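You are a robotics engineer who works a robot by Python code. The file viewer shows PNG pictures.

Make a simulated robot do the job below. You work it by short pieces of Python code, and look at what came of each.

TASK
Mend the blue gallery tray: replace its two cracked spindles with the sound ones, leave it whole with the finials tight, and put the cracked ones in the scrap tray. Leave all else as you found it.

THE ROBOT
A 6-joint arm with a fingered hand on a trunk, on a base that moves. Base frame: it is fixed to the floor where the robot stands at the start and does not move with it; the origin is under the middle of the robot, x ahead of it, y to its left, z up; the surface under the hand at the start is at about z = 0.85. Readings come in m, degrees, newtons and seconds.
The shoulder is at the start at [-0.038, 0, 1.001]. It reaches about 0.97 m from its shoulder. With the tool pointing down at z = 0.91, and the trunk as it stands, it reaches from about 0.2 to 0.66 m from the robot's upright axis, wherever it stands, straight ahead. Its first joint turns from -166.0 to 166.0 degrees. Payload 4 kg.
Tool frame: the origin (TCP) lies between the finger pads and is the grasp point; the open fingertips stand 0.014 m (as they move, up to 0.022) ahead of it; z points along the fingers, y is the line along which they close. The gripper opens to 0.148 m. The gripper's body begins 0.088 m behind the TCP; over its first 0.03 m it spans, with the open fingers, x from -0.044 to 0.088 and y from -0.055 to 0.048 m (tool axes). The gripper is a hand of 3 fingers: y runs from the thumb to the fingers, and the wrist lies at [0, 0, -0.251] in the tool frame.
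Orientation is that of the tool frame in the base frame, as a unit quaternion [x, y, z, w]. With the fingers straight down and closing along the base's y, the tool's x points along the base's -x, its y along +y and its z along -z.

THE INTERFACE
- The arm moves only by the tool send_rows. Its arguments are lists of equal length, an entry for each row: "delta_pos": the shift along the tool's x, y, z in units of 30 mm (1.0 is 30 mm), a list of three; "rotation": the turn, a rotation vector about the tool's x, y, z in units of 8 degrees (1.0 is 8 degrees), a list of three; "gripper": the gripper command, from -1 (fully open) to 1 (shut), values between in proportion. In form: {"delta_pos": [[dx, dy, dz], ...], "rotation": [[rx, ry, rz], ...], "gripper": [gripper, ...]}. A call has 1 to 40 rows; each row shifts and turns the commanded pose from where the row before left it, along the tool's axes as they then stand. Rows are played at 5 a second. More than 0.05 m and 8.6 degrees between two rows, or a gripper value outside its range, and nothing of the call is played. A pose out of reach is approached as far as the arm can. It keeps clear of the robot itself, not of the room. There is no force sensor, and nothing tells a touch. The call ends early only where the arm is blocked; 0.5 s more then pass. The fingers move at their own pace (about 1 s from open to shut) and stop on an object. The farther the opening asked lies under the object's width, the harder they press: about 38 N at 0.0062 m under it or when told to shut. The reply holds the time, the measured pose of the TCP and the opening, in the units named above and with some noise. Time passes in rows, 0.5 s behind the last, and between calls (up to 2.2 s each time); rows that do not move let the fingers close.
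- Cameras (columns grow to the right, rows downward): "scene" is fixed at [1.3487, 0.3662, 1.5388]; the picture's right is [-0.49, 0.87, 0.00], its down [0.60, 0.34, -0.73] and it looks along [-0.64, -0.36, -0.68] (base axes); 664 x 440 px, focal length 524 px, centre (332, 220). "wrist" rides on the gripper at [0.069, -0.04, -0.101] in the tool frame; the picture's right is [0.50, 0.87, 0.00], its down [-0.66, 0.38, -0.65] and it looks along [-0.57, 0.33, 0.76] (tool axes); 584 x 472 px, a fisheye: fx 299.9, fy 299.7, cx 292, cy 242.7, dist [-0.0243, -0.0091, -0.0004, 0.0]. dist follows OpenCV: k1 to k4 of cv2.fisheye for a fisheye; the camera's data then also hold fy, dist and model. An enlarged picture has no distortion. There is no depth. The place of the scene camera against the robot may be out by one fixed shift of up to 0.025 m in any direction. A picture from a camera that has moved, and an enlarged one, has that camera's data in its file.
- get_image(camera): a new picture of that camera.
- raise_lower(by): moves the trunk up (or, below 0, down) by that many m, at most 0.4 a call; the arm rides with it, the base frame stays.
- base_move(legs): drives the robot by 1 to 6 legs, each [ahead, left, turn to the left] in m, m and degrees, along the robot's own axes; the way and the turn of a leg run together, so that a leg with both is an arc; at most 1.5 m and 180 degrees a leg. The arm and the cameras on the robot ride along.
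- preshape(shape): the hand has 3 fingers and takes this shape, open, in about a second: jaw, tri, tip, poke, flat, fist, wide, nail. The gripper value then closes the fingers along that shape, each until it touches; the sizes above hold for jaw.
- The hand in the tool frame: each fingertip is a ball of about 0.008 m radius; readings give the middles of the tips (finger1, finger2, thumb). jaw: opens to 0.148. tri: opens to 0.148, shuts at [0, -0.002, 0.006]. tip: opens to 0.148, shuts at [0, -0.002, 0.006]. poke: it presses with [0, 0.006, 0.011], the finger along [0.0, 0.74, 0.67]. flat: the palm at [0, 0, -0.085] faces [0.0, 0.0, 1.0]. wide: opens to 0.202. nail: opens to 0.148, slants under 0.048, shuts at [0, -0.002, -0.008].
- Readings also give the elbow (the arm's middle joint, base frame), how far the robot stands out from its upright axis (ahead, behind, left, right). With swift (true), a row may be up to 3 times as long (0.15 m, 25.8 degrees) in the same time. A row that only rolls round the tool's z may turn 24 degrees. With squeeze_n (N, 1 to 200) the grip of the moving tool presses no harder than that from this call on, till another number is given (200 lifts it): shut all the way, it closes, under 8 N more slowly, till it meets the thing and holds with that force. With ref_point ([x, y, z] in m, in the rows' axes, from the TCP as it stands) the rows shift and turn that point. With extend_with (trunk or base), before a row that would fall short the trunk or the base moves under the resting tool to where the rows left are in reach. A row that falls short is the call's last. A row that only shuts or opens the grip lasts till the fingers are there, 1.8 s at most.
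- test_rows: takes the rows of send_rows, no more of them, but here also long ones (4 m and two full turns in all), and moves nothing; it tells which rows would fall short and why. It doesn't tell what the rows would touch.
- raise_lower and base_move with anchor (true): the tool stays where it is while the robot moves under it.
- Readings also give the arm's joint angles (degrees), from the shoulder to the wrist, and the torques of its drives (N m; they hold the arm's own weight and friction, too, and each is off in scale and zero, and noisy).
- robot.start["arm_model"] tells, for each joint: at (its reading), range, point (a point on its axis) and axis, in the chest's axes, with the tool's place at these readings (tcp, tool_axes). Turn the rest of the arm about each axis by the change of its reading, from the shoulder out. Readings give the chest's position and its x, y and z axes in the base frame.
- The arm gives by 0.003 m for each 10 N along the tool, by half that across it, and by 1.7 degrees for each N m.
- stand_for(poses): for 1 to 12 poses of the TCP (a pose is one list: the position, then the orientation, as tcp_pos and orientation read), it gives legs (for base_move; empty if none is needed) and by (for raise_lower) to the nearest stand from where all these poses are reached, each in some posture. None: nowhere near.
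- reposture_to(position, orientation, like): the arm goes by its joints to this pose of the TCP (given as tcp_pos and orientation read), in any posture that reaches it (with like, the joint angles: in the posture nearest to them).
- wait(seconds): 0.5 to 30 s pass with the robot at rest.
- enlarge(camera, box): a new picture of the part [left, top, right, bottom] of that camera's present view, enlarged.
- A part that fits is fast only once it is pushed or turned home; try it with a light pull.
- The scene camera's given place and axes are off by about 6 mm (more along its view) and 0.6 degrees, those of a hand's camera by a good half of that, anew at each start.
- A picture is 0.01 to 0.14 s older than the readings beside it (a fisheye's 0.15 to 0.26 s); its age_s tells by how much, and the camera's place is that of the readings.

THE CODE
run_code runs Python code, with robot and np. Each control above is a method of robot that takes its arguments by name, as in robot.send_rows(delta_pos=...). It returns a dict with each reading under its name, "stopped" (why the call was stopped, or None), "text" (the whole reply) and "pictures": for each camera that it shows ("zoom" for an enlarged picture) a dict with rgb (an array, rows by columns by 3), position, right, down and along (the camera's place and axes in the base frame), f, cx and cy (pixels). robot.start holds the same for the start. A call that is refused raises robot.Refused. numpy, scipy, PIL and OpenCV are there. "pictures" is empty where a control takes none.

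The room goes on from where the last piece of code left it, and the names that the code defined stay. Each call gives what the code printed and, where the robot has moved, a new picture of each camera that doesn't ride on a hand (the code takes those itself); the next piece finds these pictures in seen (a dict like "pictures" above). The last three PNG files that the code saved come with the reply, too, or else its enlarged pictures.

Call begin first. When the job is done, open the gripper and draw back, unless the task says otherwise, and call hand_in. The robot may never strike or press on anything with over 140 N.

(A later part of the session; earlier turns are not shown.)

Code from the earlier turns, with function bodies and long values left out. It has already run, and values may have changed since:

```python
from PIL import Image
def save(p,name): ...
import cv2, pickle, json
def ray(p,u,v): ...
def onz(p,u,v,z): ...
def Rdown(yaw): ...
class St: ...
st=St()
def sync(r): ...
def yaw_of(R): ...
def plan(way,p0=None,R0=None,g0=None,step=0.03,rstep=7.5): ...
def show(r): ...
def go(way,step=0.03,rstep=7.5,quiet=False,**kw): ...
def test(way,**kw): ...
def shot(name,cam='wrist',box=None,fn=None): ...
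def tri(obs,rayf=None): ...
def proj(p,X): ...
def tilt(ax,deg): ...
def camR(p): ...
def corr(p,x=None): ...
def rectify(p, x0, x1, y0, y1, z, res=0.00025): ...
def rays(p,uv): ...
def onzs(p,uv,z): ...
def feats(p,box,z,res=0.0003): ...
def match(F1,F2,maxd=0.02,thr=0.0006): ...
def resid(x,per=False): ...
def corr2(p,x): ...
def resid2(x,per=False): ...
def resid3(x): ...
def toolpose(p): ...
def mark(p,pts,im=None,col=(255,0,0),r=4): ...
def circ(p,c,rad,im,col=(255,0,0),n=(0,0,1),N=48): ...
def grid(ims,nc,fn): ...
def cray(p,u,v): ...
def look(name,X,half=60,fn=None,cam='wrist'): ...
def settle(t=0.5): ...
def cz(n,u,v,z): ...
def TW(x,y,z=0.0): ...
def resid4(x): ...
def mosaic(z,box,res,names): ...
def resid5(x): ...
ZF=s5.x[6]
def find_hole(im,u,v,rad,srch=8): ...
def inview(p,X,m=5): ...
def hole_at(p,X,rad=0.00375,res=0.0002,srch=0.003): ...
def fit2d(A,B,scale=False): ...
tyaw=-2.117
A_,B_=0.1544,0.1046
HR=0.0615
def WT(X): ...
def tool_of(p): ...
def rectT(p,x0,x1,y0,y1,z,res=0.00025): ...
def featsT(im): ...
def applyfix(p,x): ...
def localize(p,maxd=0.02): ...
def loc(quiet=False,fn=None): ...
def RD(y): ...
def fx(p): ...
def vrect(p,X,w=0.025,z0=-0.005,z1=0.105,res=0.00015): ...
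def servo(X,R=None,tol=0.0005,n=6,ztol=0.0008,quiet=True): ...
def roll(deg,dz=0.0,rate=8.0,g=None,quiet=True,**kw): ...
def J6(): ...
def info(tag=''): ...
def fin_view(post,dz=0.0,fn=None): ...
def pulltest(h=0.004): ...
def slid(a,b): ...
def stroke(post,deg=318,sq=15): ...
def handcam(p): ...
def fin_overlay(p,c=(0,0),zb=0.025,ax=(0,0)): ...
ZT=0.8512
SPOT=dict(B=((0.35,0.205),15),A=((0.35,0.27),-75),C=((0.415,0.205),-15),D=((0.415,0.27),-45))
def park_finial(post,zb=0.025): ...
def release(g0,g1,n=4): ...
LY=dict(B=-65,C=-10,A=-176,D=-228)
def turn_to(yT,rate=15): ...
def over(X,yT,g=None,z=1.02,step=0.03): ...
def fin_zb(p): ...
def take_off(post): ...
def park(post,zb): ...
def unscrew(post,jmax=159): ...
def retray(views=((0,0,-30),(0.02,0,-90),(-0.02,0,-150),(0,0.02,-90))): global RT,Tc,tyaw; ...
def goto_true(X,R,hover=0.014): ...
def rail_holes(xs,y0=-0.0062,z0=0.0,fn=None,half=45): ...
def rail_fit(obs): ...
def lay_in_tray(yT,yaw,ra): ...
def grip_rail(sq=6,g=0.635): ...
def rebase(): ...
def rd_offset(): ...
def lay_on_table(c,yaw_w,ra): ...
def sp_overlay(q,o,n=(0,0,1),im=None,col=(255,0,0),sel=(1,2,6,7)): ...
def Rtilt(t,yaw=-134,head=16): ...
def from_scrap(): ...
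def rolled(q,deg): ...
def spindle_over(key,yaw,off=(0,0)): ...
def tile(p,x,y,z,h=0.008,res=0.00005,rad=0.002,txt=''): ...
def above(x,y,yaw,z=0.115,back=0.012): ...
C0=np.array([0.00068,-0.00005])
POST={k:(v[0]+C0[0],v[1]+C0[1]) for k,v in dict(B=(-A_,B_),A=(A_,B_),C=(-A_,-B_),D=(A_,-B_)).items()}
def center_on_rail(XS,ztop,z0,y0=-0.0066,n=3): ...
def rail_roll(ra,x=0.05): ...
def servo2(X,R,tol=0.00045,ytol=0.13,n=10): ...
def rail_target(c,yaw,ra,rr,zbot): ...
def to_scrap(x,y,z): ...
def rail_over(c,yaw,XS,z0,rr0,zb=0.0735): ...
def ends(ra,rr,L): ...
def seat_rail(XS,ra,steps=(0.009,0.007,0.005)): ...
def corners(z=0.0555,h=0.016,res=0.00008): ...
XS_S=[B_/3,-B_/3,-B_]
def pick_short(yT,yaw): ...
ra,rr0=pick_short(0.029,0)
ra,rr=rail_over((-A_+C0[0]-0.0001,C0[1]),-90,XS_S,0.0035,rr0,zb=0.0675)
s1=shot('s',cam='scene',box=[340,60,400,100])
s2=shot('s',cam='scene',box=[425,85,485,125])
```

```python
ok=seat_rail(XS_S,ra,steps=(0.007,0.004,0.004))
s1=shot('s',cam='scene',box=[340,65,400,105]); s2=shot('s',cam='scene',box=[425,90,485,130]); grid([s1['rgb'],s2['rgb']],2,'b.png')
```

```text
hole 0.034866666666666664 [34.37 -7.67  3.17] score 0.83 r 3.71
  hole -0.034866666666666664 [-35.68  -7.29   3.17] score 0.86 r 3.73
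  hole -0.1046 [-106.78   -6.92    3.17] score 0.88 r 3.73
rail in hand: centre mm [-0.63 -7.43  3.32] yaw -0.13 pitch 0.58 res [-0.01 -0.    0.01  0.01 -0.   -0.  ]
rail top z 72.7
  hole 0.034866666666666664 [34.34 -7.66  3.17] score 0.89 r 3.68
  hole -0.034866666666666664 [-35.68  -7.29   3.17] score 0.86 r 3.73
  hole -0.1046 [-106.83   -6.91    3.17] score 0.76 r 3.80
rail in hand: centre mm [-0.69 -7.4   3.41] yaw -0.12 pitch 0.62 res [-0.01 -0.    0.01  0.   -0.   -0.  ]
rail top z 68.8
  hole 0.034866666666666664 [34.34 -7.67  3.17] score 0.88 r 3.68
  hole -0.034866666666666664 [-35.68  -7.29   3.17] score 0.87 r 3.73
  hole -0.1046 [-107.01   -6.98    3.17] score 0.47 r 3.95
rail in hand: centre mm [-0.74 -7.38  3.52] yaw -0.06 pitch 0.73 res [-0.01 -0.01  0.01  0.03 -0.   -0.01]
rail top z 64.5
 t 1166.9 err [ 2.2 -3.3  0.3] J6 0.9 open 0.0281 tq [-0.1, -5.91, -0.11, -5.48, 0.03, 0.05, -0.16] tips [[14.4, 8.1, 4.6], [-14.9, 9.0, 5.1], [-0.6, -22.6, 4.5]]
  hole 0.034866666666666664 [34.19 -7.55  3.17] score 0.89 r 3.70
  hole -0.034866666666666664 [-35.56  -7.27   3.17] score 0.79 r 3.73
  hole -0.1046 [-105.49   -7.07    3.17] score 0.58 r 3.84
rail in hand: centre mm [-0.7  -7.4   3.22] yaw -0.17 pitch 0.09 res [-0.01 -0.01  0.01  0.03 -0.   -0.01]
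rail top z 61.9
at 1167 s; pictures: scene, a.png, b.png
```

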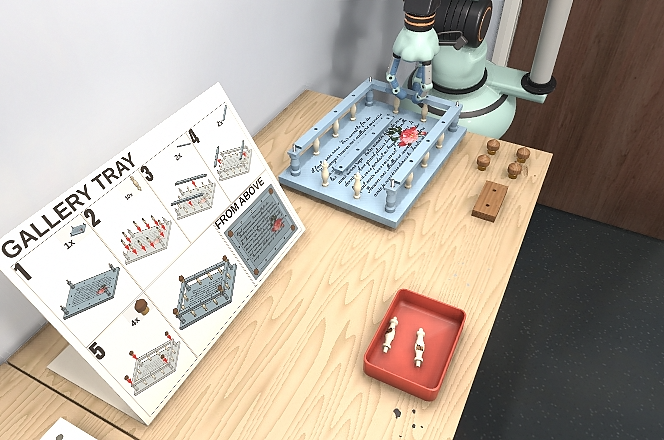

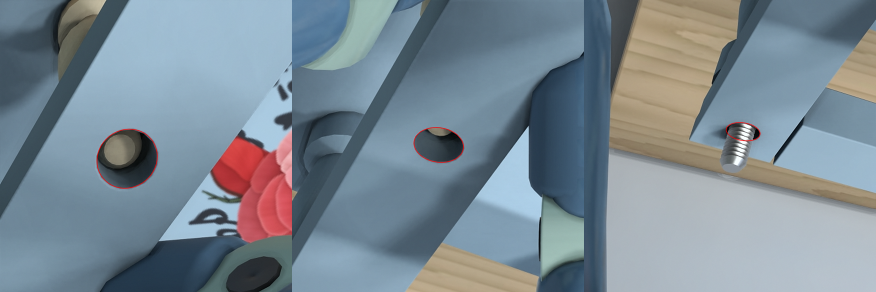

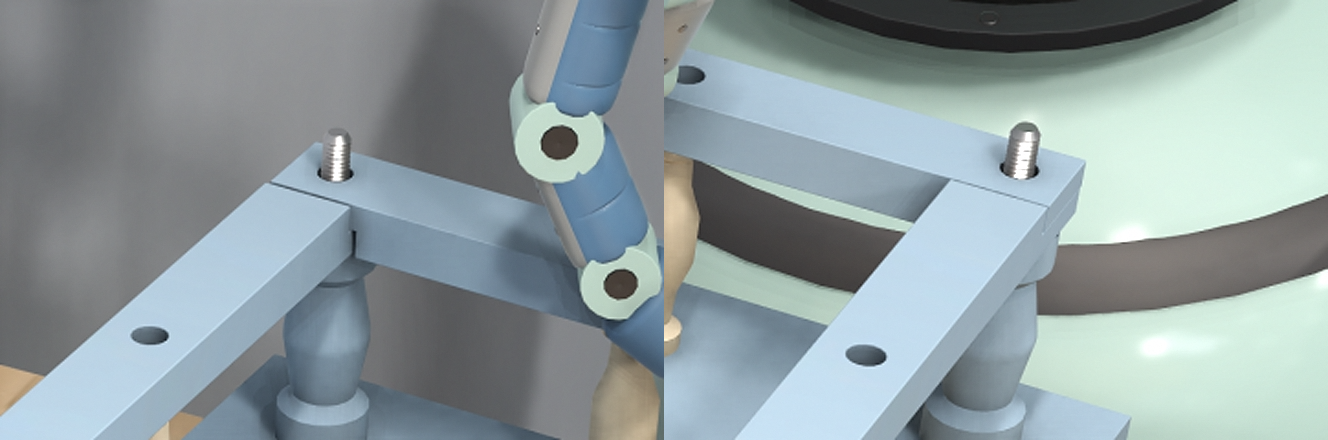

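```python
release(0.58,0.35,3); settle()
go([(st.p+[0,0,0.02],None,None,0.005),([st.p[0],st.p[1],1.0],None,None,0.02)],quiet=True); settle(); loc(); rebase()
ra,rr0=pick_short(-0.0305,-180)
```

```text
loc n 360 rms 0.09 fix mm [-0.9  -0.18  1.61] deg [-0.01 -0.02  0.05] tray xyz mm [-146.87    1.01  120.4 ] yaw -90.16
loc n 411 rms 0.09 fix mm [ 0.15 -0.15  0.33] deg [0.02 0.   0.01] tray xyz mm [ -0.35 -37.18 120.63] yaw 179.96
  hole 0.034866666666666664 [34.   -7.91 13.  ] score 0.92 r 3.66
  hole -0.034866666666666664 [-34.97  -7.6   13.  ] score 0.77 r 3.65
  hole -0.1046 [-103.91   -7.21   13.  ] score 0.91 r 3.63
rail in hand: centre mm [-1.06 -7.49 13.95] yaw -0.32 pitch -0.11 res [-0.04  0.01  0.05 -0.03 -0.01  0.01]
  hole 0.034866666666666664 [35.47 -6.28  8.  ] score 0.91 r 3.69
  hole -0.034866666666666664 [-34.09  -5.94   8.  ] score 0.74 r 3.69
  hole -0.1046 [-103.58   -5.55    8.  ] score 0.89 r 3.67
rail in hand: centre mm [ 0.6  -6.07  8.11] yaw -0.33 pitch -0.08 res [-0.02  0.01  0.02 -0.02 -0.01  0.01]
  hole 0.034866666666666664 [35.52 -5.96  8.  ] score 0.91 r 3.69
  hole -0.034866666666666664 [-34.02  -6.23   8.  ] score 0.77 r 3.68
  hole -0.1046 [-103.53   -6.46    8.  ] score 0.90 r 3.66
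rail in hand: centre mm [ 0.64 -6.04  8.15] yaw 0.19 pitch -0.06 res [-0.02  0.01  0.03 -0.02 -0.01  0.01]
  hole 0.034866666666666664 [35.52 -5.96  8.  ] score 0.92 r 3.69
  hole -0.034866666666666664 [-34.03  -6.23   8.  ] score 0.72 r 3.68
  hole -0.1046 [-103.54   -6.46    8.  ] score 0.90 r 3.67
rail in hand: centre mm [ 0.64 -6.05  8.14] yaw 0.19 pitch -0.07 res [-0.02  0.01  0.03 -0.02 -0.01  0.01]
  hole 0.034866666666666664 [33.92 -6.94  2.8 ] score 0.91 r 3.69
  hole -0.034866666666666664 [-35.55  -7.17   2.8 ] score 0.79 r 3.68
  hole -0.1046 [-104.93   -7.51    2.8 ] score 0.91 r 3.66
rail in hand: centre mm [-1.01 -6.97  3.09] yaw 0.21 pitch -0.06 res [-0.01 -0.02  0.01  0.04 -0.   -0.02]
  hole 0.034866666666666664 [34.43 -6.06  2.8 ] score 0.90 r 3.68
  hole -0.034866666666666664 [-34.99  -6.33   2.8 ] score 0.75 r 3.68
  hole -0.1046 [-104.32   -6.65    2.8 ] score 0.91 r 3.66
rail in hand: centre mm [-0.51 -6.09  3.13] yaw 0.22 pitch -0.07 res [-0.01 -0.01  0.01  0.02 -0.   -0.01]
 t 1183.0 err [ 1.1 -0.3 -0.2] J6 83.6 open 0.0485 tq [0.44, -14.11, -0.54, -5.84, 0.02, -0.04, -0.14] tips [[26.9, 15.6, 5.3], [-27.3, 16.4, 6.2], [0.0, -32.0, 6.1]]
loc n 51 rms 0.08 fix mm [-0.05 -1.01  1.86] deg [ 0.  -0.   0.1] tray xyz mm [  0.32 -36.88  15.03] yaw 180.48
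grip t 1185.1 err [ 0.6 -0.7 -0.4] J6 83.5 open 0.03 tq [0.24, -14.2, -0.62, -5.76, 0.13, -0.11, -0.16] tips [[14.3, 9.7, 4.1], [-14.0, 10.3, 3.3], [-0.4, -22.0, 5.1]]
grip t 1186.6 err [ 0.6 -0.8  0. ] J6 83.4 open 0.0278 tq [0.02, -13.26, -0.69, -5.42, 0.09, -0.15, -0.09] tips [[13.4, 9.3, 3.3], [-13.3, 8.3, 4.1], [-0.1, -22.5, 6.5]]
  hole 0.034866666666666664 [34.4  -6.47  3.  ] score 0.91 r 3.68
  hole -0.034866666666666664 [-35.    -6.64   3.  ] score 0.75 r 3.69
  hole -0.1046 [-104.26   -6.9     3.  ] score 0.91 r 3.64
rail in hand: centre mm [-0.53 -6.46  3.33] yaw 0.14 pitch -0.10 res [-0.01 -0.01  0.01  0.03 -0.   -0.01]
 t 1189.7 err [ 0.4 -0.6 -0.5] J6 83.6 open 0.0293 tq [0.17, -14.08, -0.43, -5.96, 0.1, -0.02, -0.12] tips [[13.4, 9.3, 3.3], [-13.3, 8.3, 4.1], [0.9, -22.3, 5.4]]
  hole 0.034866666666666664 [34.39 -7.    3.  ] score 0.87 r 3.71
  hole -0.034866666666666664 [-34.98  -7.34   3.  ] score 0.72 r 3.69
  hole -0.1046 [-104.02   -7.68    3.  ] score 0.91 r 3.63
rail in hand: centre mm [-0.51 -7.09  3.26] yaw 0.22 pitch -0.21 res [-0.01 -0.    0.01  0.   -0.   -0.  ]
roll -1.4 [(9.92, 20.7), (-9.88, 17.5), (-11.83, 6.3)]
at 1190 s; pictures: scene, a.png, b.png
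```

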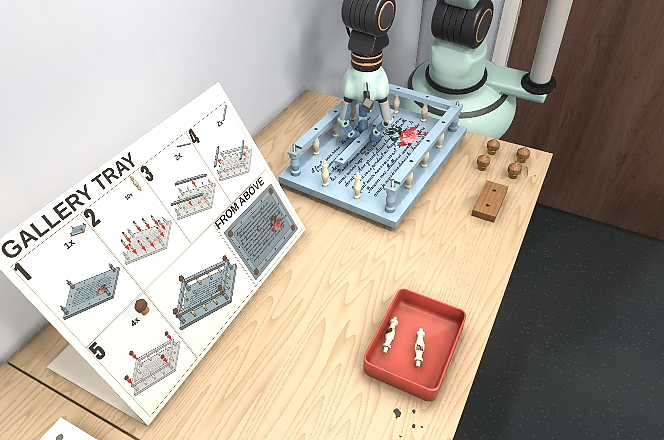

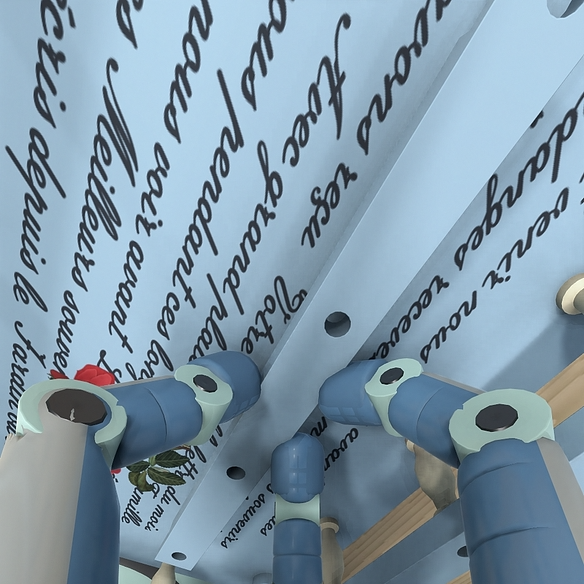

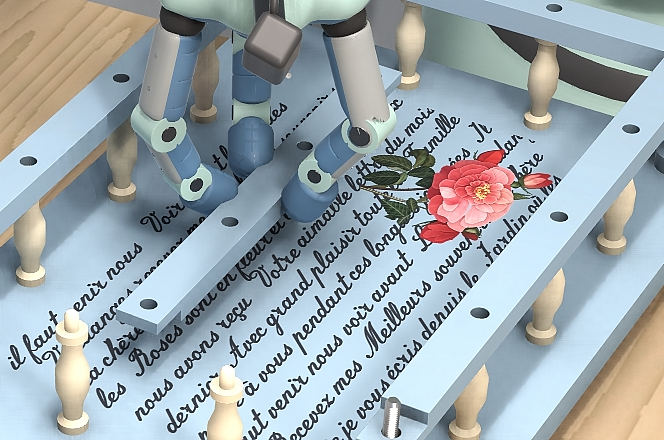

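```python
go([([st.p[0],st.p[1],ZF+0.125],None,None,0.008),(TW(0,0,0.125),None,None,0.01)],quiet=True); turn_to(-90,rate=5)
cF=(A_+C0[0]+0.0005,C0[1]+0.0006)
ra,rr=rail_over(cF,-90,XS_S,0.0033,rr0,zb=0.0675); ends(ra,rr,B_)
go([(st.p+[0,0,-0.009],None,None,0.001)],quiet=True); settle(); loc(); ra=rail_fit(rail_holes(XS_S,z0=ra[2])); ends(ra,rr,B_)
s1=shot('s',cam='scene',box=[265,125,325,165]); s2=shot('s',cam='scene',box=[365,160,425,200]); grid([s1['rgb'],s2['rgb']],2,'b.png')
```

```text
loc n 911 rms 0.09 fix mm [-0.69  0.45  1.18] deg [-0.08 -0.03  0.09] tray xyz mm [160.31  -1.34 124.49] yaw -90.31
  hole 0.034866666666666664 [34.5  -6.65  3.3 ] score 0.84 r 3.78
  hole -0.034866666666666664 [-35.22  -6.66   3.3 ] score 0.78 r 3.70
  hole -0.1046 [-104.66   -6.71    3.3 ] score 0.77 r 3.68
rail in hand: centre mm [-0.28 -6.71  3.11] yaw -0.03 pitch -0.18 res [-0.01 -0.01  0.01  0.01 -0.   -0.01]
roll -2.0 [(10.02, 11.7), (-9.88, 39.5), (-11.73, 60.2), (-12.48, 6.9), (-14.38, 2.7), (-14.78, 2.8), (-15.82, 7.3)]
  hole 0.034866666666666664 [34.53 -6.68  3.11] score 0.81 r 3.78
  hole -0.034866666666666664 [-35.15  -6.68   3.11] score 0.74 r 3.70
  hole -0.1046 [-104.71   -6.74    3.11] score 0.78 r 3.69
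rail in hand: centre mm [-0.3  -6.7   3.05] yaw -0.01 pitch -0.09 res [-0.01 -0.01  0.01  0.02 -0.   -0.01]
servo 9 False left mm [-0.45  0.33  0.02] deg [-0.17  0.03 -0.13]
  hole 0.034866666666666664 [34.55 -6.73  3.05] score 0.81 r 3.77
  hole -0.034866666666666664 [-35.07  -6.68   3.05] score 0.72 r 3.70
  hole -0.1046 [-104.62   -6.72    3.05] score 0.82 r 3.69
rail in hand: centre mm [-0.31 -6.7   3.12] yaw -0.02 pitch -0.06 res [-0.01 -0.01  0.01  0.03 -0.   -0.01]
underside at end holes (tray mm) [[155.78, 104.85, 67.67], [156.33, -104.35, 67.17]]
loc n 575 rms 0.09 fix mm [-1.84 -1.11  0.6 ] deg [-0.01  0.07  0.06] tray xyz mm [162.09   0.48  73.96] yaw -89.82
  hole 0.034866666666666664 [34.53 -6.6   3.12] score 0.92 r 3.75
  hole -0.034866666666666664 [-35.17  -6.73   3.12] score 0.74 r 3.71
  hole -0.1046 [-104.84   -6.91    3.12] score 0.85 r 3.72
rail in hand: centre mm [-0.32 -6.67  3.1 ] yaw 0.12 pitch -0.03 res [-0.01 -0.01  0.01  0.02 -0.   -0.01]
underside at end holes (tray mm) [[155.73, 104.77, 59.12], [155.98, -104.43, 58.58]]
at 1215 s; pictures: scene, b.png
```

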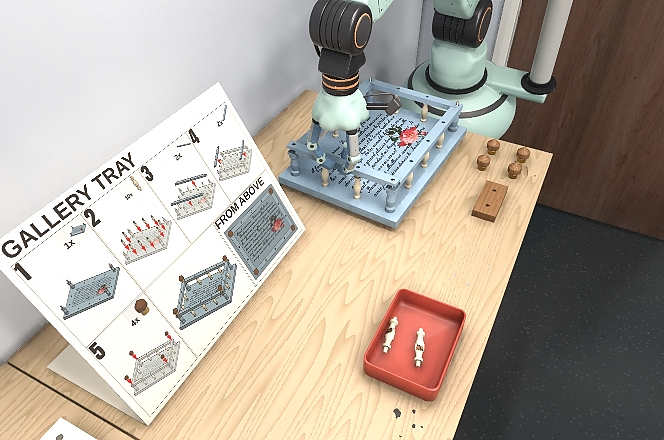

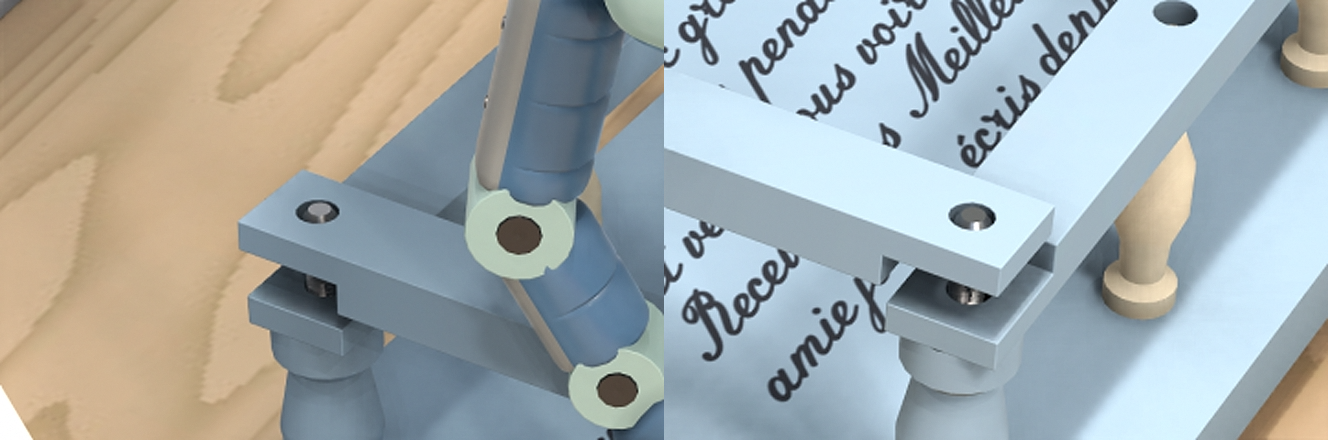

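```python
go([(st.p+[-0.0002,0.0006,0],None,None)],quiet=True); settle(); loc(); ra=rail_fit(rail_holes(XS_S,z0=ra[2])); ends(ra,rr,B_)
ok=seat_rail(XS_S,ra,steps=(0.0025,0.0035))
s1=shot('s',cam='scene',box=[265,125,325,165]); s2=shot('s',cam='scene',box=[365,160,425,200]); grid([s1['rgb'],s2['rgb']],2,'b.png')
```

```text
loc n 600 rms 0.09 fix mm [-0.34 -0.4   0.76] deg [-0.01 -0.03 -0.  ] tray xyz mm [161.61   1.29  73.75] yaw -89.82
  hole 0.034866666666666664 [34.5  -6.67  3.1 ] score 0.93 r 3.73
  hole -0.034866666666666664 [-35.16  -6.68   3.1 ] score 0.73 r 3.71
  hole -0.1046 [-104.83   -6.74    3.1 ] score 0.88 r 3.74
rail in hand: centre mm [-0.38 -6.66  3.16] yaw 0.02 pitch -0.02 res [-0.01 -0.01  0.01  0.02 -0.   -0.01]
underside at end holes (tray mm) [[155.1, 105.52, 58.8], [155.65, -103.68, 58.36]]
  hole 0.034866666666666664 [34.48 -6.63  3.16] score 0.93 r 3.73
  hole -0.034866666666666664 [-35.21  -6.65   3.16] score 0.76 r 3.70
  hole -0.1046 [-105.08   -6.77    3.16] score 0.67 r 3.89
rail in hand: centre mm [-0.42 -6.61  3.28] yaw 0.09 pitch 0.08 res [-0.01 -0.02  0.01  0.03 -0.   -0.02]
rail top z 68.0
  hole 0.034866666666666664 [34.48 -6.66  3.16] score 0.90 r 3.73
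  hole -0.034866666666666664 [-35.21  -6.66   3.16] score 0.74 r 3.70
  hole -0.1046 [-105.     -6.79    3.16] score 0.54 r 3.92
rail in hand: centre mm [-0.4  -6.64  3.24] yaw 0.07 pitch 0.04 res [-0.01 -0.02  0.01  0.05 -0.   -0.02]
rail top z 64.0
 t 1220.7 err [-0.6 -1.5  0.9] J6 0.1 open 0.0281 tq [-0.15, -19.56, -0.72, -6.4, -0.05, 0.12, -0.13] tips [[12.4, 10.3, 3.9], [-13.2, 10.4, 3.5], [0.2, -21.7, 5.6]]
  hole 0.034866666666666664 [34.48 -6.32  3.16] score 0.96 r 3.73
  hole -0.034866666666666664 [-35.44  -6.27   3.16] score 0.71 r 3.72
  hole -0.1046 [-105.63   -6.31    3.16] score 0.57 r 3.90
rail in hand: centre mm [-0.36 -6.35  3.01] yaw 0.04 pitch 0.13 res [-0.01 -0.01  0.01  0.03 -0.   -0.01]
rail top z 61.7
at 1221 s; pictures: scene, a.png, b.png
```

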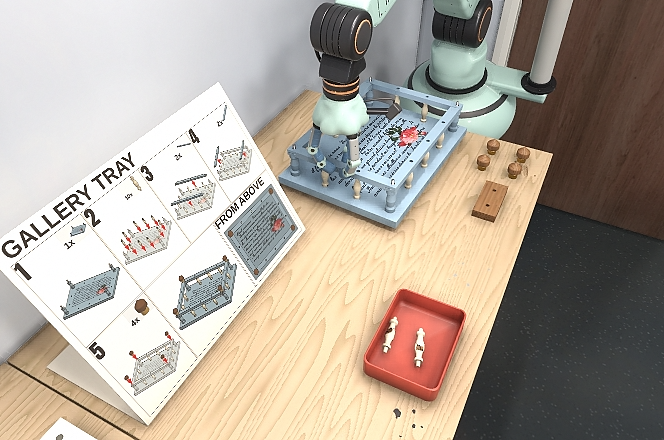

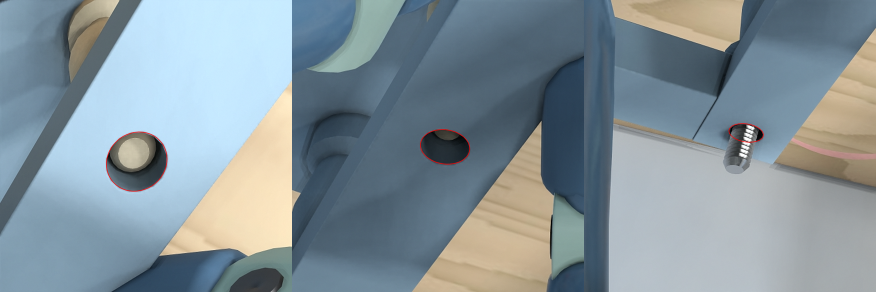

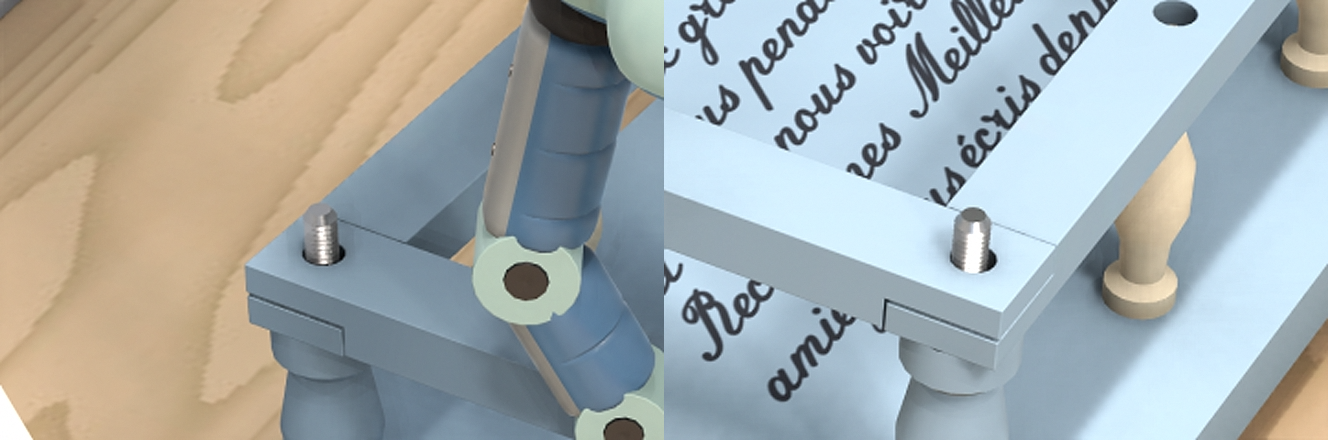

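```python
release(0.58,0.35,3); settle()
go([(st.p+[0,0,0.02],None,None,0.005),([st.p[0],st.p[1],1.0],None,None,0.02)],quiet=True)
over(TW(0,0),-90,0.4,z=1.02); settle(); loc(); rebase()
from scipy.ndimage import map_coordinates
from scipy.optimize import minimize
FPROF=[(0,0.0088),(0.0095,0.0088),(0.0155,0.0131),(0.0243,0.0131),(0.0365,0.0002)]
def fin_sil(q,o,n=(0,0,-1),N=72):
    n=np.array(n,float); n/=np.linalg.norm(n); a=np.cross(n,[1,0.3,0.1]); a/=np.linalg.norm(a); b=np.cross(n,a); t=np.linspace(0,2*np.pi,90,endpoint=False)
    ring=np.outer(np.cos(t),a)+np.outer(np.sin(t),b)
    Pk=np.vstack([proj(q,o+n*h+r*ring) for h,r in FPROF[1:]]); Pc=np.vstack([proj(q,o+n*h+r*ring) for h,r in FPROF[:2]])
    th=np.linspace(0,2*np.pi,N,endpoint=False); D=np.c_[np.cos(th),np.sin(th)]
    ik=(Pk@D.T).argmax(0); ic=(Pc@D.T).argmax(0); usec=(Pc[ic]*D).sum(1)>(Pk[ik]*D).sum(1)
    return np.where(usec[:,None],Pc[ic],Pk[ik]),D,usec
def fin_find(q,zb,c0=(0,0),srch=0.005):
    g=cv2.GaussianBlur(q['rgb'].astype(np.float32)[...,1],(0,0),1.0); g=np.log(g+10)
    def sc(c):
        Pp,D,usec=fin_sil(q,np.array([c[0]/1000,c[1]/1000,zb])); k=~usec
        o=map_coordinates(g,(Pp+2.5*D-0.5)[k][:,::-1].T,order=1); i=map_coordinates(g,(Pp-2.5*D-0.5)[k][:,::-1].T,order=1)
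        return -np.mean(np.tanh((o-i)*3))
    gr=np.arange(-srch*1000,srch*1000+.01,0.5); best=min((sc((c0[0]*1000+x,c0[1]*1000+y)),c0[0]*1000+x,c0[1]*1000+y) for x in gr for y in gr)
    m=minimize(sc,best[1:],method='Nelder-Mead',options=dict(xatol=0.02,initial_simplex=np.array(best[1:])+[[0,0],[.3,0],[0,.3]]))
    return np.array([m.x[0]/1000,m.x[1]/1000,zb]),-m.fun
def fin_draw(q,o,n=(0,0,-1),im=None):
    im=q['rgb'].copy() if im is None else im
    for u,v in fin_sil(q,np.array(o),n)[0]: cv2.circle(im,(int(u),int(v)),1,(255,0,0),-1)
    u,v=proj(q,np.array(o)+0.0365*np.array(n)/np.linalg.norm(n))[0]; cv2.circle(im,(int(u),int(v)),3,(255,0,0),1); return im
FB2=[222,130,362,270]
def locate_finial(post):
    (x,y),yw=SPOT[post]
    over(np.array([x,y,0]),yw-tyaw,0.35,z=1.0); go([([x,y,0.915],None,None,0.015)],quiet=True); settle()
    zb=st.last['tcp_pos'][2]-ZT; d=-120 if J6()<20 else 120
    roll(d,rate=12); settle(); qb=handcam(shot('fb',box=[212,80,372,240])); roll(-d,rate=12); settle(); qa=handcam(shot('fa',box=[212,80,372,240]))
    oa,sa=fin_find(qa,zb,srch=0.007); ob,sb=fin_find(qb,zb,srch=0.007); h=np.array([0,0,-0.02])
    o,e=tri([(qa,*proj(qa,oa+h)[0]),(rolled(qb,d),*proj(qb,ob+h)[0])]); o=o-h; print('finial',o*1000,e,'zb by reading',zb,sa,sb)
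    grid([fin_draw(qa,oa),fin_draw(qb,ob)],2,'c.png'); return o
def down_to_finial(o,zb=0.0252):
    d=st.R.apply(o-[0,0,zb])
    go([(st.p+[d[0],d[1],0],None,None),(st.p+d+[0,0,0.008],None,None,0.008),(st.p+d,None,None,0.003)],quiet=True)
    for i in range(3):
        settle(); q=handcam(shot('fa',box=FB2)); c,s_=fin_find(q,zb,srch=0.003); print('off mm',c*1000,s_)
        if np.hypot(*c[:2])<0.0007 or i==2: break
        go([(st.p+st.R.apply([c[0],c[1],0])*0.7,None,None)],quiet=True)
    return fin_draw(q,c)
o=locate_finial('D'); im=down_to_finial(o); Image.fromarray(im).save('a.png'); info()
```

```text
loc n 820 rms 0.09 fix mm [-0.13 -1.28  1.01] deg [-0.02 -0.    0.14] tray xyz mm [  0.09  -1.73 140.01] yaw -89.83
finial [ 2.6184 -6.0415 65.1899] [0.0253 0.0253] zb by reading 0.06470000000000009 0.7903311848640442 0.8388853073120117
off mm [-0.2451 -0.0334 25.2   ] 0.6197256445884705
 t 1241.7 err [1.6 1.1 0.7] J6 -0.4 open 0.0473 tq [-1.76, -13.95, -0.47, -5.42, 0.04, -0.02, -0.16] tips [[27.8, 15.8, 6.2], [-28.5, 15.5, 5.9], [-0.4, -30.7, 6.4]]
at 1242 s; pictures: scene, c.png, a.png
```

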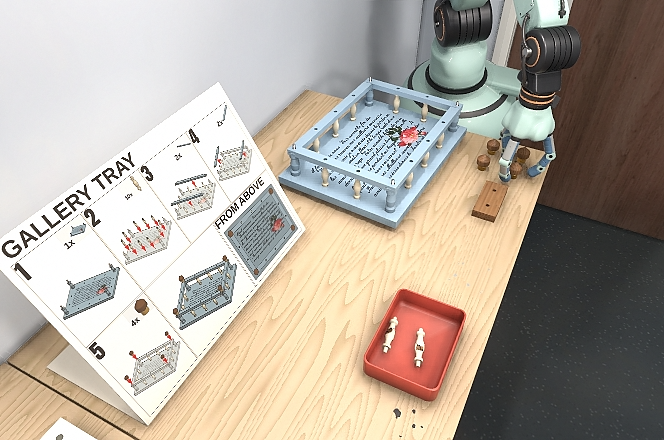

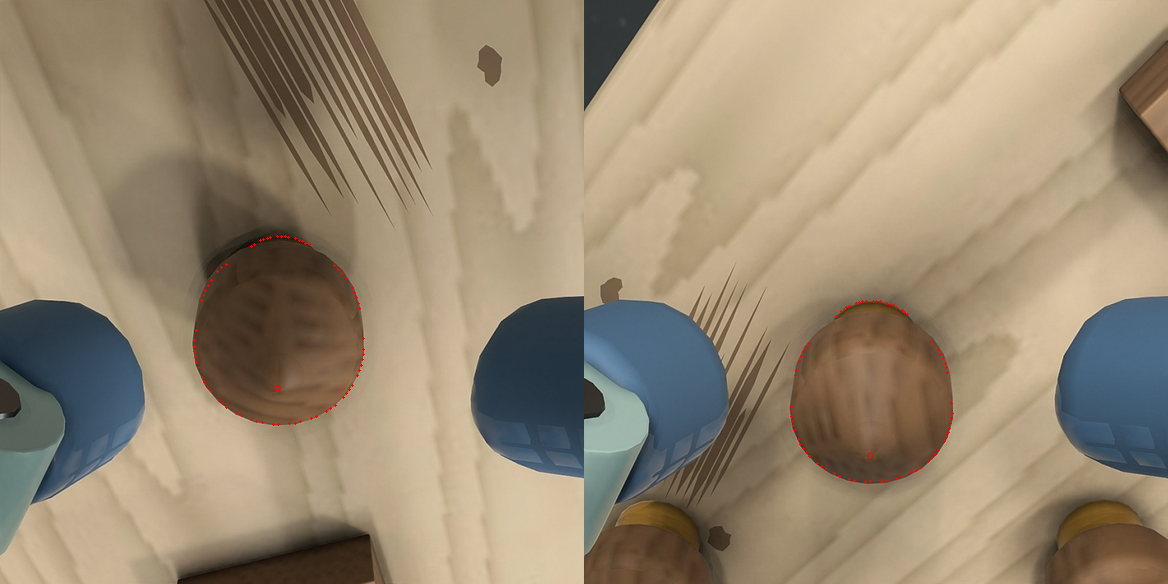

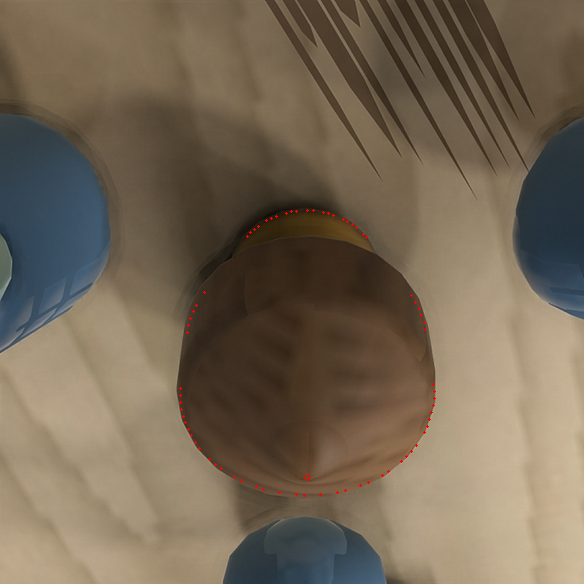

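```python
def fin_inhand(zb=0.0252,fn=None):
    "collar foot offset (x,y) and knob offset in the tool frame, from colour edges against the blue floor"
    p=shot('fi',box=FB2); q=handcam(p); b=cv2.GaussianBlur(cv2.cvtColor(p['rgb'],cv2.COLOR_RGB2LAB)[...,2].astype(np.float32),(0,0),1.0)
    def sc(c,collar):
        Pp,D,usec=fin_sil(q,np.array([c[0]/1000,c[1]/1000,zb]),N=144); k=usec if collar else (~usec)&(D[:,1]>-0.05)
        o=map_coordinates(b,(Pp+3*D-0.5)[k][:,::-1].T,order=1); i=map_coordinates(b,(Pp-3*D-0.5)[k][:,::-1].T,order=1)
        return -np.mean(np.tanh((i-o)/25))
    out=[]
    for collar in (True,False):
        gr=np.arange(-3,3.01,0.4); best=min((sc((x,y),collar),x,y) for x in gr for y in gr)
        m=minimize(sc,best[1:],args=(collar,),method='Nelder-Mead',options=dict(xatol=0.02,initial_simplex=np.array(best[1:])+[[0,0],[.3,0],[0,.3]])); out.append((m.x/1000,-m.fun))
    (cf,s1),(ck,s2)=out; ax=(ck-cf)/0.0243; print('foot mm',(cf*1000).round(2),'knob mm',(ck*1000).round(2),'tilt deg',np.degrees(ax).round(1),'scores %.2f %.2f'%(s1,s2))
    im=fin_draw(q,np.r_[cf,zb],(ax[0],ax[1],-1))
    if fn: Image.fromarray(im).save(fn)
    return cf,ax
def fetch_finial():
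    go([(None,None,0.5),(None,None,0.57),(None,None,1)],squeeze_n=6,quiet=True); settle(1.0); info()
    go([(st.p+[0,0,0.01],None,None,0.002),([st.p[0],st.p[1],1.02],None,None,0.015)],quiet=True)
    go([(TW(0.0,0.02,0.141),None,None,0.02)],quiet=True); settle(); loc(); rebase()
    return fin_inhand(fn='a.png')
cf,ax=fetch_finial()
```

```text
t 1244.8 err [1.6 1.1 0.6] J6 -0.4 open 0.0268 tq [-1.5, -14.02, -0.66, -5.58, 0.11, -0.04, -0.15] tips [[17.1, 9.1, 5.4], [-16.4, 9.4, 4.7], [0.0, -19.6, 5.1]]
loc n 762 rms 0.09 fix mm [-0.37 -0.91  0.14] deg [0.01 0.02 0.02] tray xyz mm [  0.62  21.15 141.14] yaw -43.35
foot mm [-0.93 -0.56] knob mm [-1.49 -0.28] tilt deg [-1.3  0.7] scores 0.88 0.74
at 1252 s; pictures: scene, a.png
```

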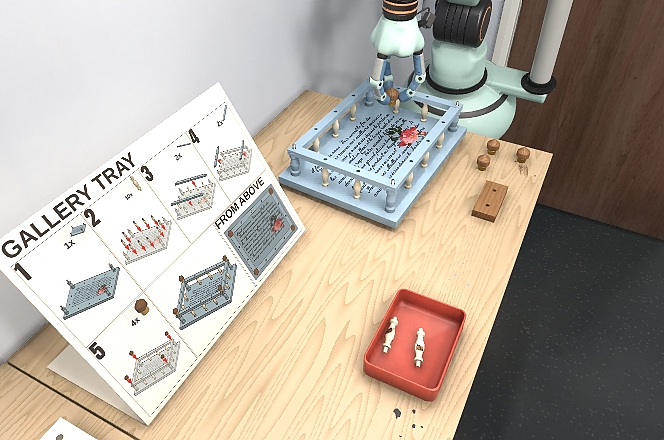

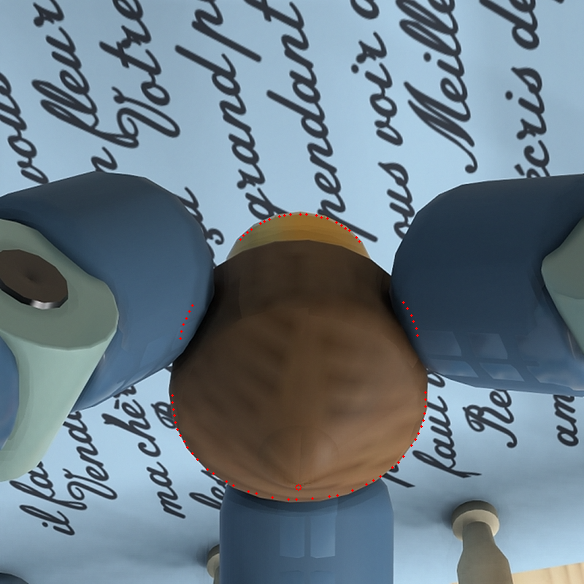

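```python
def fin_on(post):
    X=TW(*POST[post],0.13); yw=LY[post]
    turn_to(yw if post!='D' else -170); go([(X,None,None,0.02)],quiet=True); turn_to(yw); go([(None,RD(yw),None)],quiet=True); settle(); loc(); off=st.p-st.tp
    go([(TW(*POST[post],0.104)+off,(RD(yw)*st.tR.inv())*st.R,None,0.006)],quiet=True); settle()
    cf,ax=fin_inhand(); e1=np.array([0.866,-0.5]); cf=cf-0.4*e1*(cf@e1)
    X=TW(*POST[post],0.0985)-RD(yw).apply([cf[0],cf[1],0]); servo(X,RD(yw),tol=0.00045,n=8)
    s1=look('s',TW(*POST[post],0.075),half=30,cam='scene'); cf0,ax0=fin_inhand()
    go([(st.p+[0,0,-0.006],None,None,0.001)],quiet=True); settle(); loc(); cf1,ax1=fin_inhand(fn='a.png')
    s2=look('s',TW(*POST[post],0.075),half=30,cam='scene'); grid([s1['rgb'],s2['rgb']],2,'b.png')
fin_on('D')
```

```text
loc n 218 rms 0.10 fix mm [-1.4  -0.32  0.33] deg [ 0.01 -0.03  0.03] tray xyz mm [ 154.57 -104.86  130.16] yaw 170.07
foot mm [-0.96 -0.68] knob mm [-1.41 -0.68] tilt deg [-1.1 -0. ] scores 0.77 0.37
servo 1 left mm [-0.16 -0.03 -0.38] deg [-0.12  0.19 -0.04] fix [-0.6 -0.1  0.4] 0.03
foot mm [-0.95 -0.66] knob mm [-1.42 -0.67] tilt deg [-1.1 -0. ] scores 0.76 0.36
loc n 169 rms 0.08 fix mm [-0.97  0.7   1.2 ] deg [-0.01  0.02  0.07] tray xyz mm [ 155.8  -105.56   93.62] yaw 170.02
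foot mm [-0.96 -0.67] knob mm [-1.42 -0.69] tilt deg [-1.1 -0. ] scores 0.76 0.37
at 1264 s; pictures: scene, a.png, b.png
```

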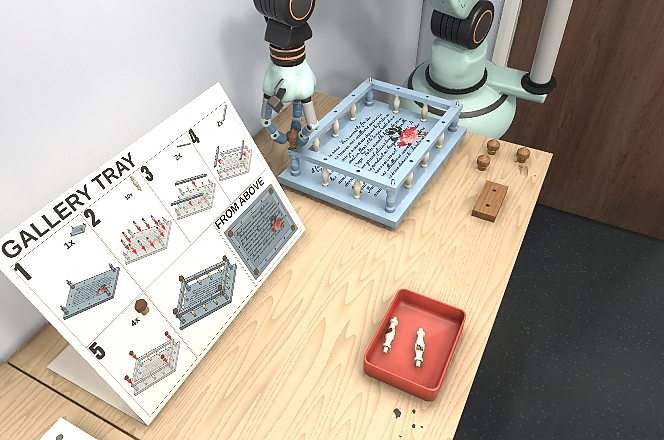

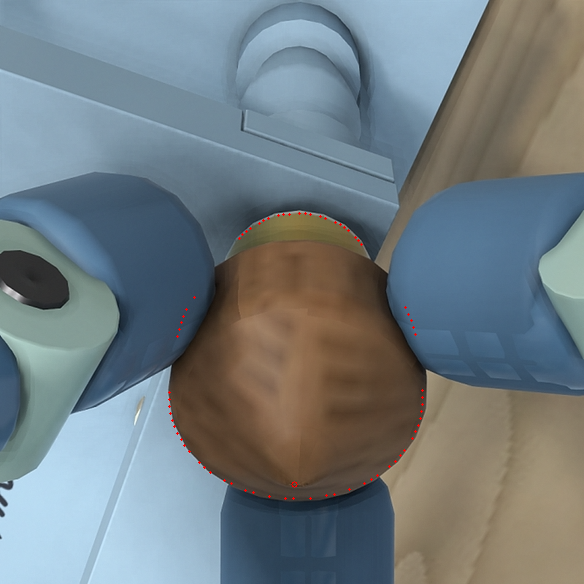

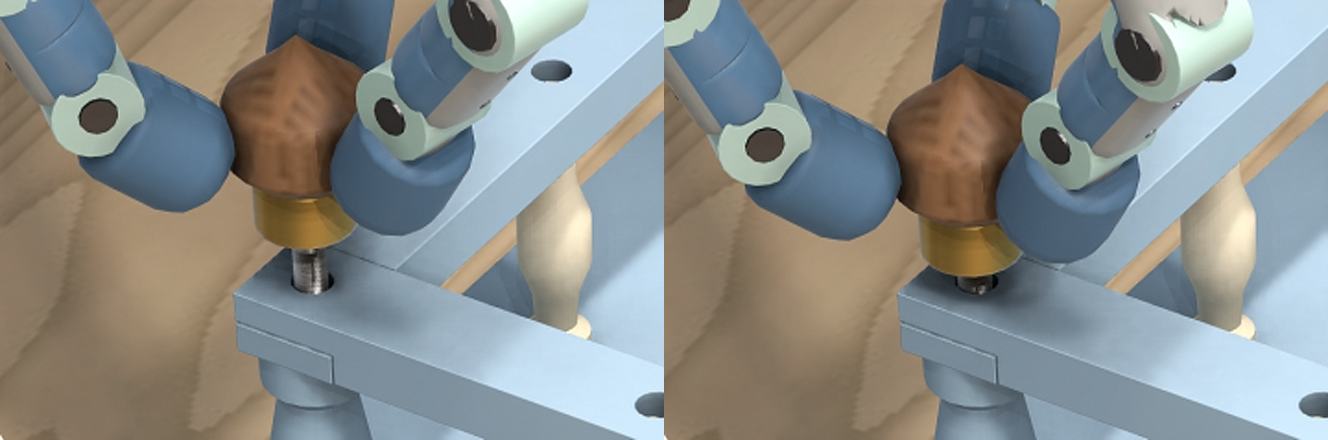

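```python
for d in (0.003,0.002):
    go([(st.p+[0,0,-d],None,None,0.001)],quiet=True); settle(); loc(); info(); cf1,ax1=fin_inhand(fn='a.png')
s2=look('s',TW(*POST['D'],0.075),half=30,cam='scene',fn='b.png')
```

```text
loc n 152 rms 0.10 fix mm [-0.28  0.09  1.09] deg [ 0.02 -0.    0.08] tray xyz mm [ 155.92 -105.36   90.21] yaw 170.06
 t 1265.2 err [0.6 0.3 1.4] J6 88.9 open 0.0266 tq [0.51, -20.96, -1.01, -7.12, 0.12, -0.15, -0.12] tips [[17.1, 9.1, 5.4], [-16.4, 9.4, 4.7], [-0.3, -19.7, 4.8]]
foot mm [-1.13 -0.58] knob mm [-1.53 -0.72] tilt deg [-0.9 -0.3] scores 0.75 0.38
loc n 148 rms 0.08 fix mm [-0.02  0.11  0.7 ] deg [ 0.   -0.01  0.07] tray xyz mm [ 155.62 -105.61   88.53] yaw 170.07
 t 1266.4 err [-0.1  0.1  1.2] J6 88.8 open 0.0267 tq [0.41, -19.53, -0.58, -6.31, 0.14, -0.12, -0.09] tips [[13.9, 9.6, 5.1], [-16.4, 9.4, 4.7], [-0.3, -19.7, 4.8]]
foot mm [-1.43 -0.57] knob mm [-1.9  -0.58] tilt deg [-1.1 -0. ] scores 0.71 0.38
at 1266 s; pictures: scene, a.png, b.png
```

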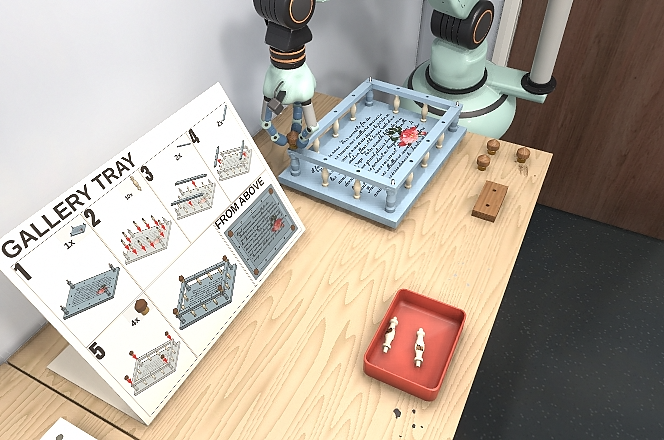

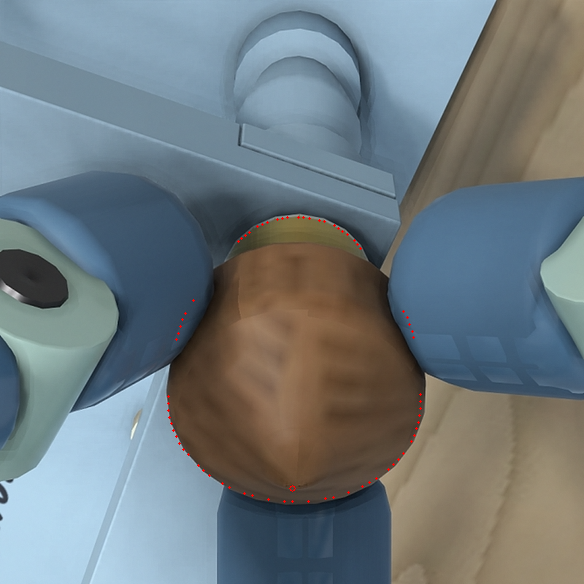

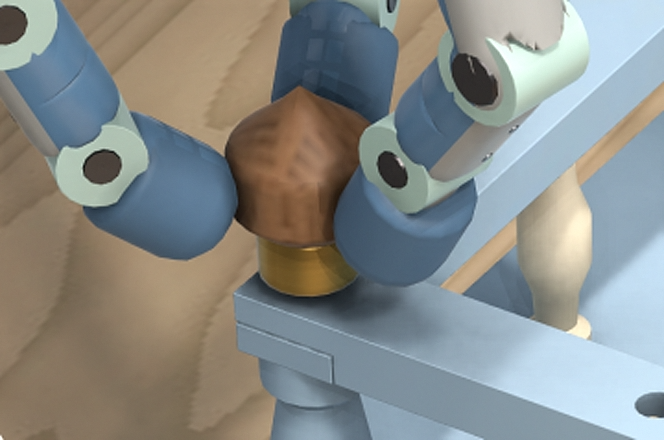

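```python
def fin_height(post,fn=None):
    p=fx(look('x',TW(*POST[post],0.078),half=62)); lab=cv2.GaussianBlur(cv2.cvtColor(p['rgb'],cv2.COLOR_RGB2LAB).astype(np.float32),(0,0),1.0)
    def sc(z,dx=0):
        Pp,D,usec=fin_sil(p,TW(*POST[post],z)+dx*np.array(p['right']),n=(0,0,1),N=144); k=(~usec)&(D[:,1]>-0.05)
        d=[map_coordinates(lab[...,c],(Pp+2*D-0.5)[k][:,::-1].T,order=1)-map_coordinates(lab[...,c],(Pp-2*D-0.5)[k][:,::-1].T,order=1) for c in range(3)]
        return np.mean(np.tanh(np.sqrt((0.5*d[0])**2+d[1]**2+d[2]**2)/30))
    s_,z,dx=max((sc(z,dx),z,dx) for z in np.arange(0.059,0.068,0.0001) for dx in np.arange(-0.0012,0.0013,0.0002))
    im=fin_draw(p,TW(*POST[post],z)+dx*np.array(p['right']),(0,0,1))
    if fn: Image.fromarray(im).save(fn)
    print('finial foot z %.1f side %.1f score %.2f'%(z*1000,dx*1000,s_)); return z,im
def knob_polar():
    p=shot('fi',box=FB2); q=handcam(p); c,_=fin_find(q,0.025,srch=0.002)
    t=np.radians(np.arange(360)); rr_=np.linspace(0.004,0.0115,16); T_,R_=np.meshgrid(t,rr_)
    X=np.c_[c[0]+(R_*np.cos(T_)).ravel(),c[1]+(R_*np.sin(T_)).ravel(),(0.025-0.0365+R_*0.85).ravel()]
    uv=proj(q,X)-0.5; g=np.log(p['rgb'][...,0].astype(np.float32)+5); g=cv2.GaussianBlur(g,(0,0),1.5)-cv2.GaussianBlur(g,(0,0),9)
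    return map_coordinates(g,uv[:,::-1].T,order=1).reshape(T_.shape),p
def knob_slip(a,b):
    cs=[np.corrcoef(a.ravel(),np.roll(b,-k,1).ravel())[0,1] for k in range(-180,180)]; k=int(np.argmax(cs)); return k-180,round(cs[k],2)
JMAX=dict(A=159,B=159,C=159,D=88); FZ={}; DONE={}
def fin_regrip_ready(post,zf=0.0645):
    release(0.6,0.45,2); settle()
    X=TW(*POST[post],zf+0.0252); loc(quiet=True); go([(st.p+(X-st.tp),None,None,0.002)],quiet=True); servo(X,RD(LY[post]),tol=0.0005)
    FZ[post]=st.p[2]-WT(st.tp)[2]; DONE[post]=0
def tstroke(post,zf,deg=None,sq=10,press=0.0012):
    go([([st.p[0],st.p[1],FZ[post]+zf+0.0252],None,0.45,0.004)],quiet=True)
    roll(159+J6(),rate=20); go([(None,None,1)],squeeze_n=sq,quiet=True); settle(0.5)
    go([(st.p+[0,0,-press],None,None,0.002)],quiet=True)
    deg=deg or JMAX[post]+159; a,_=knob_polar(); roll(-deg,rate=7.95); b,_=knob_polar(); DONE[post]+=deg
    print('turned',DONE[post],'slip',knob_slip(a,b),'tq6',st.last['joint torques'][6])
def tcheck(post,fn=None):
    go([(None,None,0.45)],quiet=True); turn_to(LY[post],rate=20); settle(); loc(); return fin_height(post,fn)
fin_regrip_ready('D'); z,im0=fin_height('D')
tstroke('D',0.0645); z,im1=tcheck('D')
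tstroke('D',0.064); z,im2=tcheck('D')
grid([im0,im1,im2],3,'a.png')
s2=look('s',TW(*POST['D'],0.075),half=30,cam='scene',fn='b.png')
```

```text
servo 0 left mm [-0.17  0.18  0.52] deg [-0.07  0.25 -0.04] fix [-0.3  1.4  0.4] 0.05
finial foot z 64.9 side 0.0 score 0.71
turned 247 slip (-2, np.float64(0.95)) tq6 -0.14
loc n 214 rms 0.10 fix mm [-0.02  0.19  0.59] deg [-0.01  0.01  0.06] tray xyz mm [ 155.25 -104.9    89.5 ] yaw 170.08
finial foot z 64.3 side 0.0 score 0.77
turned 494 slip (0, np.float64(0.94)) tq6 -0.06
loc n 215 rms 0.09 fix mm [-1.53  0.68  0.47] deg [ 0.01 -0.03  0.09] tray xyz mm [ 155.48 -104.73   88.49] yaw 170.34
finial foot z 63.4 side -0.2 score 0.75
at 1298 s; pictures: scene, a.png, b.png
```

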